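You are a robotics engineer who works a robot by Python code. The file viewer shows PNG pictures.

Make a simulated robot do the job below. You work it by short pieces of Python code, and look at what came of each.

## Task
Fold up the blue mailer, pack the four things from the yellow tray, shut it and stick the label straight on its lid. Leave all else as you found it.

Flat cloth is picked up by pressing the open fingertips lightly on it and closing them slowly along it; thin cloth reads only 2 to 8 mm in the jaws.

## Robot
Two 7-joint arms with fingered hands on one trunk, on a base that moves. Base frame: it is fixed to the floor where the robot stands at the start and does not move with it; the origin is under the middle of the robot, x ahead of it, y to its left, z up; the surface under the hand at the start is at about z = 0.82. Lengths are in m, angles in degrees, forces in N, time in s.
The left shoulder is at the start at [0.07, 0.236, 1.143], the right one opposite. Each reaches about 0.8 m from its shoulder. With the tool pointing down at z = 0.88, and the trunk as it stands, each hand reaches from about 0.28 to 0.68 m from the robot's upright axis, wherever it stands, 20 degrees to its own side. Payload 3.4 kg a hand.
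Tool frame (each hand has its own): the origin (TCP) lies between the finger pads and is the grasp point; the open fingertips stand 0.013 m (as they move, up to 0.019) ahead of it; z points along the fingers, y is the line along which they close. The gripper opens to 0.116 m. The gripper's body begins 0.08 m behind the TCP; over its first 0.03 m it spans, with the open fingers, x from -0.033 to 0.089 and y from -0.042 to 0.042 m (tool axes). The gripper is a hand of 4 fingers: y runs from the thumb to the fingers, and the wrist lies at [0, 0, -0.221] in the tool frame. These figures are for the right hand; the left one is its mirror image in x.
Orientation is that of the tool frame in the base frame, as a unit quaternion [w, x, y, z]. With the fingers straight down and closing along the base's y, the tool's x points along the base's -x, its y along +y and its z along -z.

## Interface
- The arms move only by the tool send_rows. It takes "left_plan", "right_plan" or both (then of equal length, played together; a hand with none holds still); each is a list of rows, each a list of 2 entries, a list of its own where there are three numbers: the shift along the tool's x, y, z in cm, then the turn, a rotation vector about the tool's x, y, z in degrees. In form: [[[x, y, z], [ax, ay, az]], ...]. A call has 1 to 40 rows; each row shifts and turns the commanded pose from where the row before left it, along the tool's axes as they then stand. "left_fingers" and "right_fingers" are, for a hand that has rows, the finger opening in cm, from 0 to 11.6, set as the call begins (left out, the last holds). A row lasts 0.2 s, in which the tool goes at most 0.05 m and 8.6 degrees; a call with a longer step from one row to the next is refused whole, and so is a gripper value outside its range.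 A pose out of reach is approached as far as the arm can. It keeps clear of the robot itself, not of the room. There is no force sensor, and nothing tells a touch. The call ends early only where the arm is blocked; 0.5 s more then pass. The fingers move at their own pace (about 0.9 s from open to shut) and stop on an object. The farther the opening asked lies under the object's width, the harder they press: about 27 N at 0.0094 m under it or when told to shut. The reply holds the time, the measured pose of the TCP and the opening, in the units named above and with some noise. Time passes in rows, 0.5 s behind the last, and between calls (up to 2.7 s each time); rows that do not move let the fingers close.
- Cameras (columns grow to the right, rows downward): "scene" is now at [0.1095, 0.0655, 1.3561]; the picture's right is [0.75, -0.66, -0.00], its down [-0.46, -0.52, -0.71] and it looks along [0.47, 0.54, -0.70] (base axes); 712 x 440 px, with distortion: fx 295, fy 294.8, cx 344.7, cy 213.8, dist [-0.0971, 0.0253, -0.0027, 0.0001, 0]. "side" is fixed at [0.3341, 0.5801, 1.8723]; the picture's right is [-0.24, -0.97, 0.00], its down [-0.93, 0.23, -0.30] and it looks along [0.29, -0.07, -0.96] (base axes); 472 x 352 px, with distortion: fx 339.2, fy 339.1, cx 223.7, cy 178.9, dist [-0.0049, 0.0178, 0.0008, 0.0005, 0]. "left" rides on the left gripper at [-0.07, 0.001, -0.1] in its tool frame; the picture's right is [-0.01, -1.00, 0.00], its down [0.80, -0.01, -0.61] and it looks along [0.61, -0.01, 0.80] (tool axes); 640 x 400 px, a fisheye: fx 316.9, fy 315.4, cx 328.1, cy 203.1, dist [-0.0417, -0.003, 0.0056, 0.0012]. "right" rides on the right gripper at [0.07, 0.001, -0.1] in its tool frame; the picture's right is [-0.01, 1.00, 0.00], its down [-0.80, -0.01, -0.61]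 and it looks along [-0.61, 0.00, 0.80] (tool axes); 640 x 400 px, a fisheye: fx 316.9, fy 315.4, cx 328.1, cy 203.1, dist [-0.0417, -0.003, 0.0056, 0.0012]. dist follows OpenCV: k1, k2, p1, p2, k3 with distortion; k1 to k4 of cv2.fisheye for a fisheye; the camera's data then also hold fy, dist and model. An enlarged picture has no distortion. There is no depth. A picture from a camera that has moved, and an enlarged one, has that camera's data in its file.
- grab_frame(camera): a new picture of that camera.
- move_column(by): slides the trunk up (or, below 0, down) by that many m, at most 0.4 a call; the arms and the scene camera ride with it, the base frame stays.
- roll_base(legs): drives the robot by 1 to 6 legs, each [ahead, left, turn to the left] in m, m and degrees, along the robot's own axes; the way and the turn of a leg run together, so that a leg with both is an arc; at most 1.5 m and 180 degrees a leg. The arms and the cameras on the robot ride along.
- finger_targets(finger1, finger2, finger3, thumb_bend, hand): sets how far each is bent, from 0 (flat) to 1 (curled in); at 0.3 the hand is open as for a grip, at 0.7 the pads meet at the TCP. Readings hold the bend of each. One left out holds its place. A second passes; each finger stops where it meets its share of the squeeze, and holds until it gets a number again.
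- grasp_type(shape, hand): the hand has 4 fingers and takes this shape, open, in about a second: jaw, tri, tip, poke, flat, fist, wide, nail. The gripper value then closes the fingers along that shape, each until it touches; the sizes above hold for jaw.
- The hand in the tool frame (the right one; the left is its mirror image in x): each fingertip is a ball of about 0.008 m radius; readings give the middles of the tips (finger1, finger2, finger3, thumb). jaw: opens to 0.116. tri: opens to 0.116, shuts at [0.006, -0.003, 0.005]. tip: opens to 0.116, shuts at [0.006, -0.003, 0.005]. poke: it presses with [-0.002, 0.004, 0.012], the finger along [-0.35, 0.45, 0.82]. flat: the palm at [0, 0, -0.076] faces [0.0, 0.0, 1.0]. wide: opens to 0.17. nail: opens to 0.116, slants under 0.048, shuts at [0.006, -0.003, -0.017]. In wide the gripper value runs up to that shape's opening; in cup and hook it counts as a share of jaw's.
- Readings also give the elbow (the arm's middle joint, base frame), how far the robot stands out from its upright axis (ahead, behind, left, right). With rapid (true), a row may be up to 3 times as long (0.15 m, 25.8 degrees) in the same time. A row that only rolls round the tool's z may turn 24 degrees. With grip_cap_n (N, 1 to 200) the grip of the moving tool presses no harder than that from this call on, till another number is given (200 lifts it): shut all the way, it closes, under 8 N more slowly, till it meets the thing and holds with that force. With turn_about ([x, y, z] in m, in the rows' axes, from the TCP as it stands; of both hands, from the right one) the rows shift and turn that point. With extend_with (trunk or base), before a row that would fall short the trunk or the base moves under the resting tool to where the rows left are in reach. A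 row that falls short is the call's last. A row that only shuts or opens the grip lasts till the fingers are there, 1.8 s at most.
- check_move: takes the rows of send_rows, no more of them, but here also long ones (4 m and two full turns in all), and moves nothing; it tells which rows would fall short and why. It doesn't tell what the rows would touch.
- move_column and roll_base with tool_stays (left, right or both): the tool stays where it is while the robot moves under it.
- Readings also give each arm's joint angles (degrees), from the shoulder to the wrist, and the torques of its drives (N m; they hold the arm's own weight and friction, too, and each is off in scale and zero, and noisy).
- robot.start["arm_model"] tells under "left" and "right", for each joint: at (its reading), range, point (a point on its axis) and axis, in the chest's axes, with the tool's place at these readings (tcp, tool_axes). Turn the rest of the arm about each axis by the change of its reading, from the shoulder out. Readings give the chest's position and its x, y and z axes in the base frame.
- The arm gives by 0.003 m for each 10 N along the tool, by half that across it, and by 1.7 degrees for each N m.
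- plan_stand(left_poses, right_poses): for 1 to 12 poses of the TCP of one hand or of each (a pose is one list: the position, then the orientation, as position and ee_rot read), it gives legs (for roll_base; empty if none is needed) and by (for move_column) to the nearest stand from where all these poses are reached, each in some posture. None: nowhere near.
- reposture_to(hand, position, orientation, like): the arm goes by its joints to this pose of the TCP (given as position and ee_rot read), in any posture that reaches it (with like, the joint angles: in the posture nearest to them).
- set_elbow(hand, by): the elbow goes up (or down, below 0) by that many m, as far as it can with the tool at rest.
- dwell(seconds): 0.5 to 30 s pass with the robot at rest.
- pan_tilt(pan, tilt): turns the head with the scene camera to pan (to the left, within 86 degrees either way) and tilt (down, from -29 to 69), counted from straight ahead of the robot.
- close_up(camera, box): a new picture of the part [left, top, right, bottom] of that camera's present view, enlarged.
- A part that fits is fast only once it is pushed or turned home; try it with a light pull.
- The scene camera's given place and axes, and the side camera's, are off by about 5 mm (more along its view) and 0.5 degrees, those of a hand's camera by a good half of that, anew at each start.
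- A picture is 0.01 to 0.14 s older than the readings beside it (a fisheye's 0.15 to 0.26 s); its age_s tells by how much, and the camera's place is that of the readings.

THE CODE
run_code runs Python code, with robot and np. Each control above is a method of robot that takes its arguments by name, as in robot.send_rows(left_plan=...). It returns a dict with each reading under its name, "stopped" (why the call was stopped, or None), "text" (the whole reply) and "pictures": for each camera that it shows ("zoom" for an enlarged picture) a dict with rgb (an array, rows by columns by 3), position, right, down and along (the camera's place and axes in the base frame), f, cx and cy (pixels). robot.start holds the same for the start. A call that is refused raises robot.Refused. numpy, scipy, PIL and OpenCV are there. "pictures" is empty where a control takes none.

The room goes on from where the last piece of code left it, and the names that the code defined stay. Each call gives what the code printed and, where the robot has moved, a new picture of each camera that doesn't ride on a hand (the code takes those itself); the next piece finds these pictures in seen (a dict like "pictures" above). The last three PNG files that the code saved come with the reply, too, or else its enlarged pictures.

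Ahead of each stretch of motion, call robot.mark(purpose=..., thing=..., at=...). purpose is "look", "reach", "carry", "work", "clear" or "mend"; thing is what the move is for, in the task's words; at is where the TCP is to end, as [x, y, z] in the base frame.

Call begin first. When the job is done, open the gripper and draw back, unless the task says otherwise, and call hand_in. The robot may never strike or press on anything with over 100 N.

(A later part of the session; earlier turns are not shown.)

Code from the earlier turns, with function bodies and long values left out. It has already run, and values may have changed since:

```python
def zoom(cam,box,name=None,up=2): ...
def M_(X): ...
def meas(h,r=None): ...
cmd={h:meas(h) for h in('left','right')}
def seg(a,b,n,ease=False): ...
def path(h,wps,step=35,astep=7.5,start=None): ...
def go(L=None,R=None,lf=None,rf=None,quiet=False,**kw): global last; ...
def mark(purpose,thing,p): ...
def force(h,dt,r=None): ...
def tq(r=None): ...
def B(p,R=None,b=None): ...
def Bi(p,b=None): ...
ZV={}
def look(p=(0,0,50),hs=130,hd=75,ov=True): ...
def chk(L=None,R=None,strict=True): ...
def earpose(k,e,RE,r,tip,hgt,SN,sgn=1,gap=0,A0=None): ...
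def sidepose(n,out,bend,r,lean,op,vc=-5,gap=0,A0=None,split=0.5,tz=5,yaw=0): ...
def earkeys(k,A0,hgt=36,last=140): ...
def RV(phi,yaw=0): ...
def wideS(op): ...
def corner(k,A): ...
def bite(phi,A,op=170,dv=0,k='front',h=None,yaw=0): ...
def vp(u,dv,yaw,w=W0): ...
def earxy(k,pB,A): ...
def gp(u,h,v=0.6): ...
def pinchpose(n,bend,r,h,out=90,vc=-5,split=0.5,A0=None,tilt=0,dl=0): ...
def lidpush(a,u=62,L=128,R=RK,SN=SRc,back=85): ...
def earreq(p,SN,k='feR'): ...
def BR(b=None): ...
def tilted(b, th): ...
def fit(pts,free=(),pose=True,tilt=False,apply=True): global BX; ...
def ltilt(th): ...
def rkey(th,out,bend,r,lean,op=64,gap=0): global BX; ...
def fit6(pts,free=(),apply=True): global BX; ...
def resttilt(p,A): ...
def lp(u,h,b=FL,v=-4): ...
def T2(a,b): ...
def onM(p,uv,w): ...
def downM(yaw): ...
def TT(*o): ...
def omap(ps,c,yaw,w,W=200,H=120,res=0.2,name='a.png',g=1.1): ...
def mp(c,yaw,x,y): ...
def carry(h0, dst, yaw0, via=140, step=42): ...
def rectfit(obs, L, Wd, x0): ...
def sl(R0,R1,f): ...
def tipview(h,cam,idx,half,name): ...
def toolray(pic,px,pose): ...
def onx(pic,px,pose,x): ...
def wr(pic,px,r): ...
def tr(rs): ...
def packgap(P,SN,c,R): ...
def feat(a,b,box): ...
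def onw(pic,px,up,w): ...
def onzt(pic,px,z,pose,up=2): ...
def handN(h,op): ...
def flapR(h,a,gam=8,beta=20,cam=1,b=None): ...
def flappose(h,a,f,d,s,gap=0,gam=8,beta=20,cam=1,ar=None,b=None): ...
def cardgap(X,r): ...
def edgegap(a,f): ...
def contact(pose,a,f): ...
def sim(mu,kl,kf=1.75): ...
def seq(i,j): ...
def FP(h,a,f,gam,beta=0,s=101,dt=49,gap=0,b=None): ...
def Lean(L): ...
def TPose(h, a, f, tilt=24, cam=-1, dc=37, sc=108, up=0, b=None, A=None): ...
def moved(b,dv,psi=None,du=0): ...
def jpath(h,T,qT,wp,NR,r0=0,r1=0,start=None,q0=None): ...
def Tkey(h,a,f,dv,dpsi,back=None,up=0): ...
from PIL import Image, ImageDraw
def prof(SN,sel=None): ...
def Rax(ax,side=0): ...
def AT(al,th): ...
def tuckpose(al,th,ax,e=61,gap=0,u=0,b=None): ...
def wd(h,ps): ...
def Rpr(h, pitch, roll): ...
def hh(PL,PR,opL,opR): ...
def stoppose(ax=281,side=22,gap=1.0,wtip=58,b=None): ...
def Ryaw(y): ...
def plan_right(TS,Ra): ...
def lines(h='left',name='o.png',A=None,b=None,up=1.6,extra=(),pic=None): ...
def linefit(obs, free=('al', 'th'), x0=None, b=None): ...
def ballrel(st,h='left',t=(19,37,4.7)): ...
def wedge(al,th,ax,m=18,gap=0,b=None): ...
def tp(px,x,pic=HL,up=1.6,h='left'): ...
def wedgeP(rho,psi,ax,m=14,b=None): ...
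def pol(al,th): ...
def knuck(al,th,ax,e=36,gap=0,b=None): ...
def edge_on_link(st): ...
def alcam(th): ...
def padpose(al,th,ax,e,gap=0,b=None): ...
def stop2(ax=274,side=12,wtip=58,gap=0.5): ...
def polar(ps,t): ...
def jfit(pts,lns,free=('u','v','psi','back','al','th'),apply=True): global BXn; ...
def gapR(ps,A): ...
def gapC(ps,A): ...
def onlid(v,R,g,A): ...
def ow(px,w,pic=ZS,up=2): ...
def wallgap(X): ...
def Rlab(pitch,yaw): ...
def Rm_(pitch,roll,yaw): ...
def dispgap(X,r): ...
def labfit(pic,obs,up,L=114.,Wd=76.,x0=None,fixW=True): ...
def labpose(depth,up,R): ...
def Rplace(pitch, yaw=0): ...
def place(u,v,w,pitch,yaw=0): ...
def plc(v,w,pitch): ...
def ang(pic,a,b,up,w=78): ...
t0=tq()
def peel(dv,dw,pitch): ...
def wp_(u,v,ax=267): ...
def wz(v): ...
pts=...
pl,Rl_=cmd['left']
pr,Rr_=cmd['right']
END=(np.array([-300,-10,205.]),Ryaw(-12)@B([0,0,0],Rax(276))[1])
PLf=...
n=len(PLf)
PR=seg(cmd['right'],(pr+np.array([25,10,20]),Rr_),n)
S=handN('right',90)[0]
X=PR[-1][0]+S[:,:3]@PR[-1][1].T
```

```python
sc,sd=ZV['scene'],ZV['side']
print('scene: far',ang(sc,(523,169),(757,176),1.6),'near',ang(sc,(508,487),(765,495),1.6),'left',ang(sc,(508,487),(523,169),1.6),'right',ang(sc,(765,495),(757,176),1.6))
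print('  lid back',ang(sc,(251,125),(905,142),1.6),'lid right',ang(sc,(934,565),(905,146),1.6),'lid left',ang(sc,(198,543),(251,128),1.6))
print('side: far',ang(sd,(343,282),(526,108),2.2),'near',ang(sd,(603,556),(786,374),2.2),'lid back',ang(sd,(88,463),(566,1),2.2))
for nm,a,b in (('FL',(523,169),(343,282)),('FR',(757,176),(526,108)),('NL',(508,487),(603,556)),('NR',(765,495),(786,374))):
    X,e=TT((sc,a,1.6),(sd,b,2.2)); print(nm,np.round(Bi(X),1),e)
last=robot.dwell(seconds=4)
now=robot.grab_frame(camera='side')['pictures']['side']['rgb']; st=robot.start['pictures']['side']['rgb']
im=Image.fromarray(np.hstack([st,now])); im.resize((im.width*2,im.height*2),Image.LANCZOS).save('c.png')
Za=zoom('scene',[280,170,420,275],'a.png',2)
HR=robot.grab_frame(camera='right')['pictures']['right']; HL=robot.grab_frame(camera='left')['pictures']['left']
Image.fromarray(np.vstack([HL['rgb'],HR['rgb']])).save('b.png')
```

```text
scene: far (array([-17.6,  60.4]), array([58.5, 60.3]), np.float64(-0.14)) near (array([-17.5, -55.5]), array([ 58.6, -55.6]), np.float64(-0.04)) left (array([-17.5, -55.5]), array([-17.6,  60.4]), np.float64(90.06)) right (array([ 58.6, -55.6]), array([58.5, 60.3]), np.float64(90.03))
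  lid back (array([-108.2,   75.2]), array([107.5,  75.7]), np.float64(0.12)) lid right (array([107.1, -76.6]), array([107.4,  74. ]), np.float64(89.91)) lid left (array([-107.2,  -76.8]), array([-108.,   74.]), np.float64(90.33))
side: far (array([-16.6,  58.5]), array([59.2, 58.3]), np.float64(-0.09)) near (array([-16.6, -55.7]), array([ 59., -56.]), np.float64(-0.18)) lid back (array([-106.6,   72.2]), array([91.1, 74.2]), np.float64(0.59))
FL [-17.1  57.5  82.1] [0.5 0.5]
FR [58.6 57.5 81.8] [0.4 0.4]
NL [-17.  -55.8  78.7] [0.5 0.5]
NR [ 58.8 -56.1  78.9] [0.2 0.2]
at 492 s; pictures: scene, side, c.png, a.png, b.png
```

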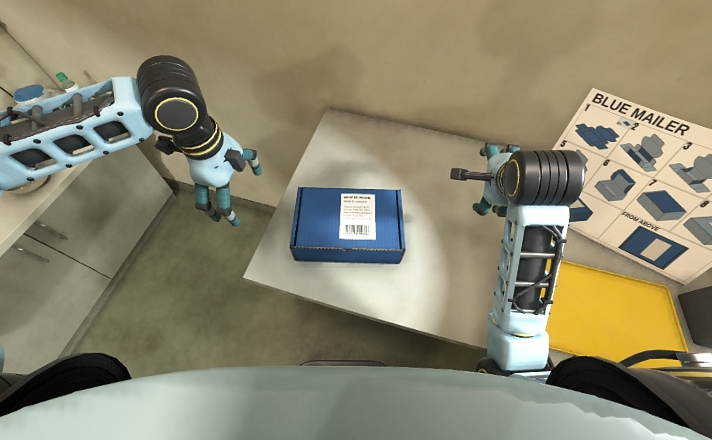

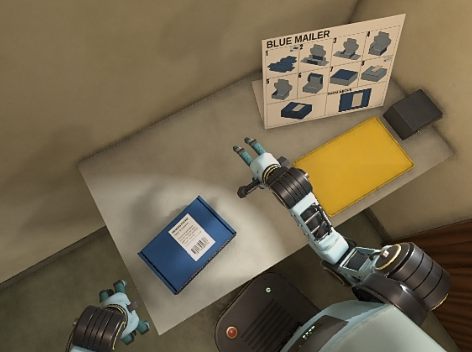

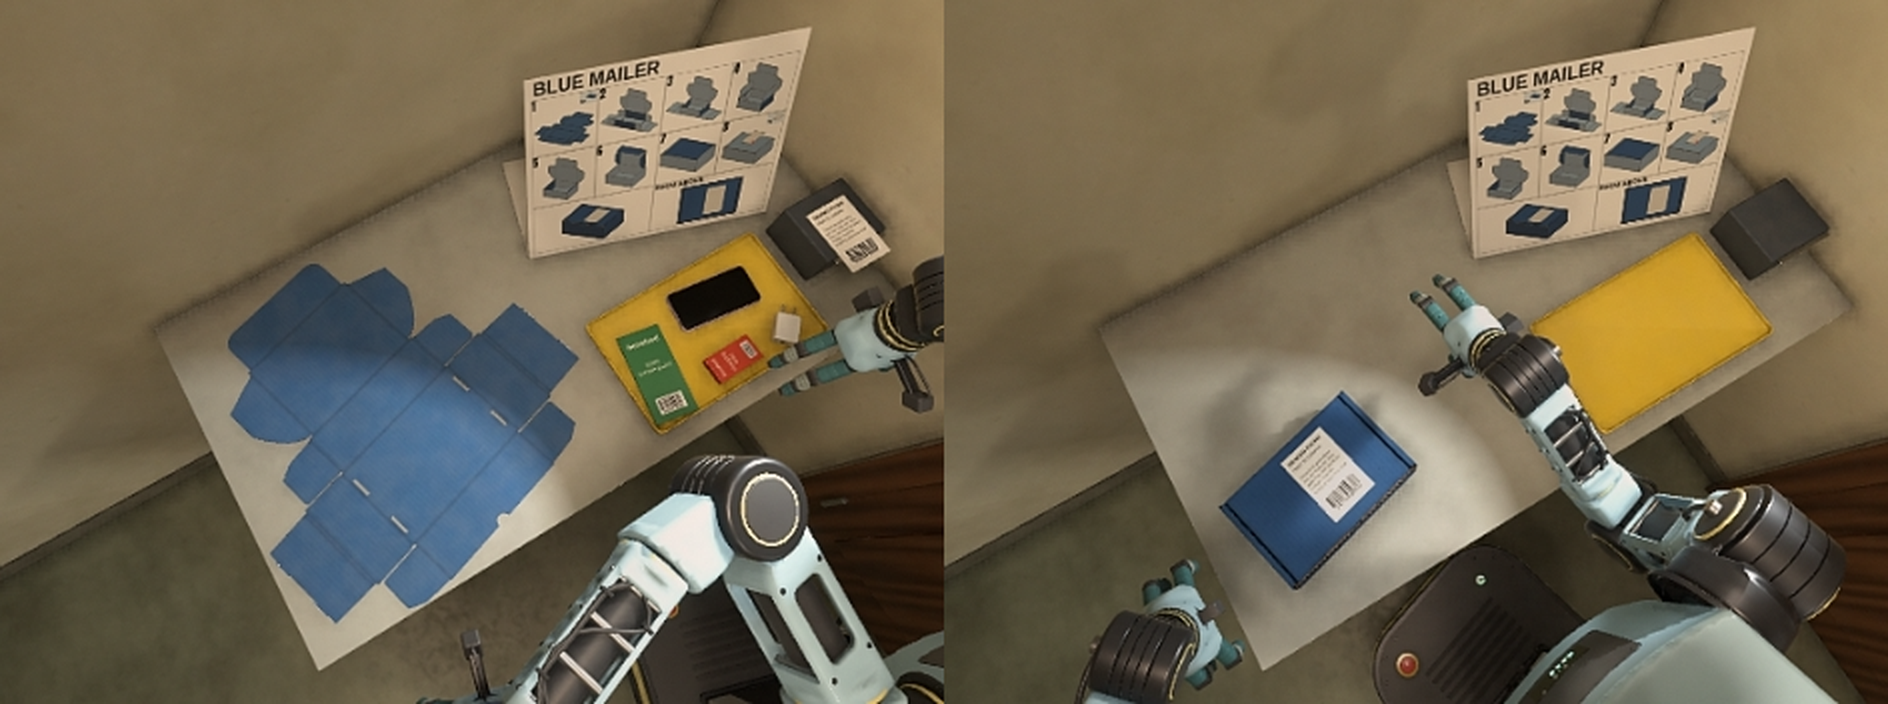

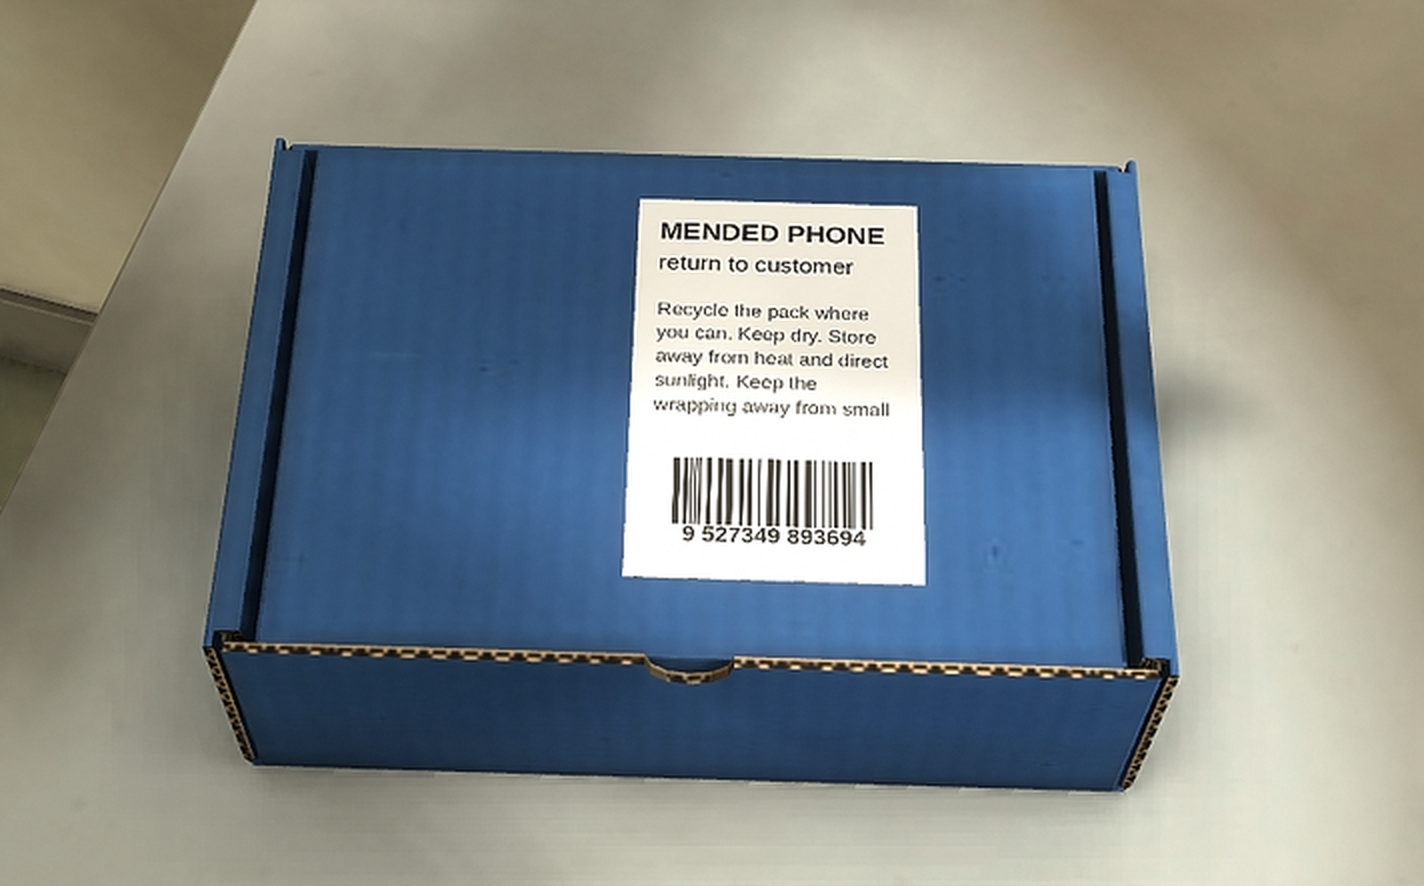

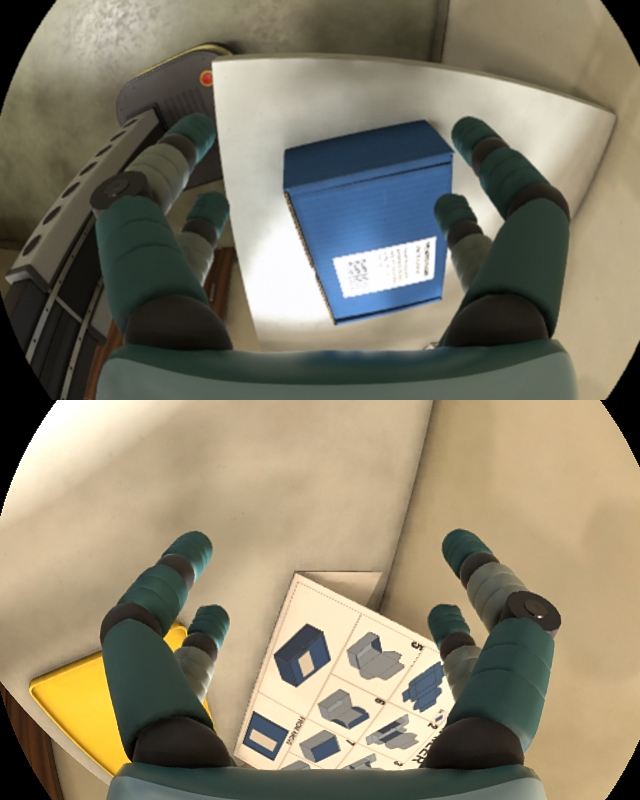

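Request:
hand_in()

```text
Handed in.
```

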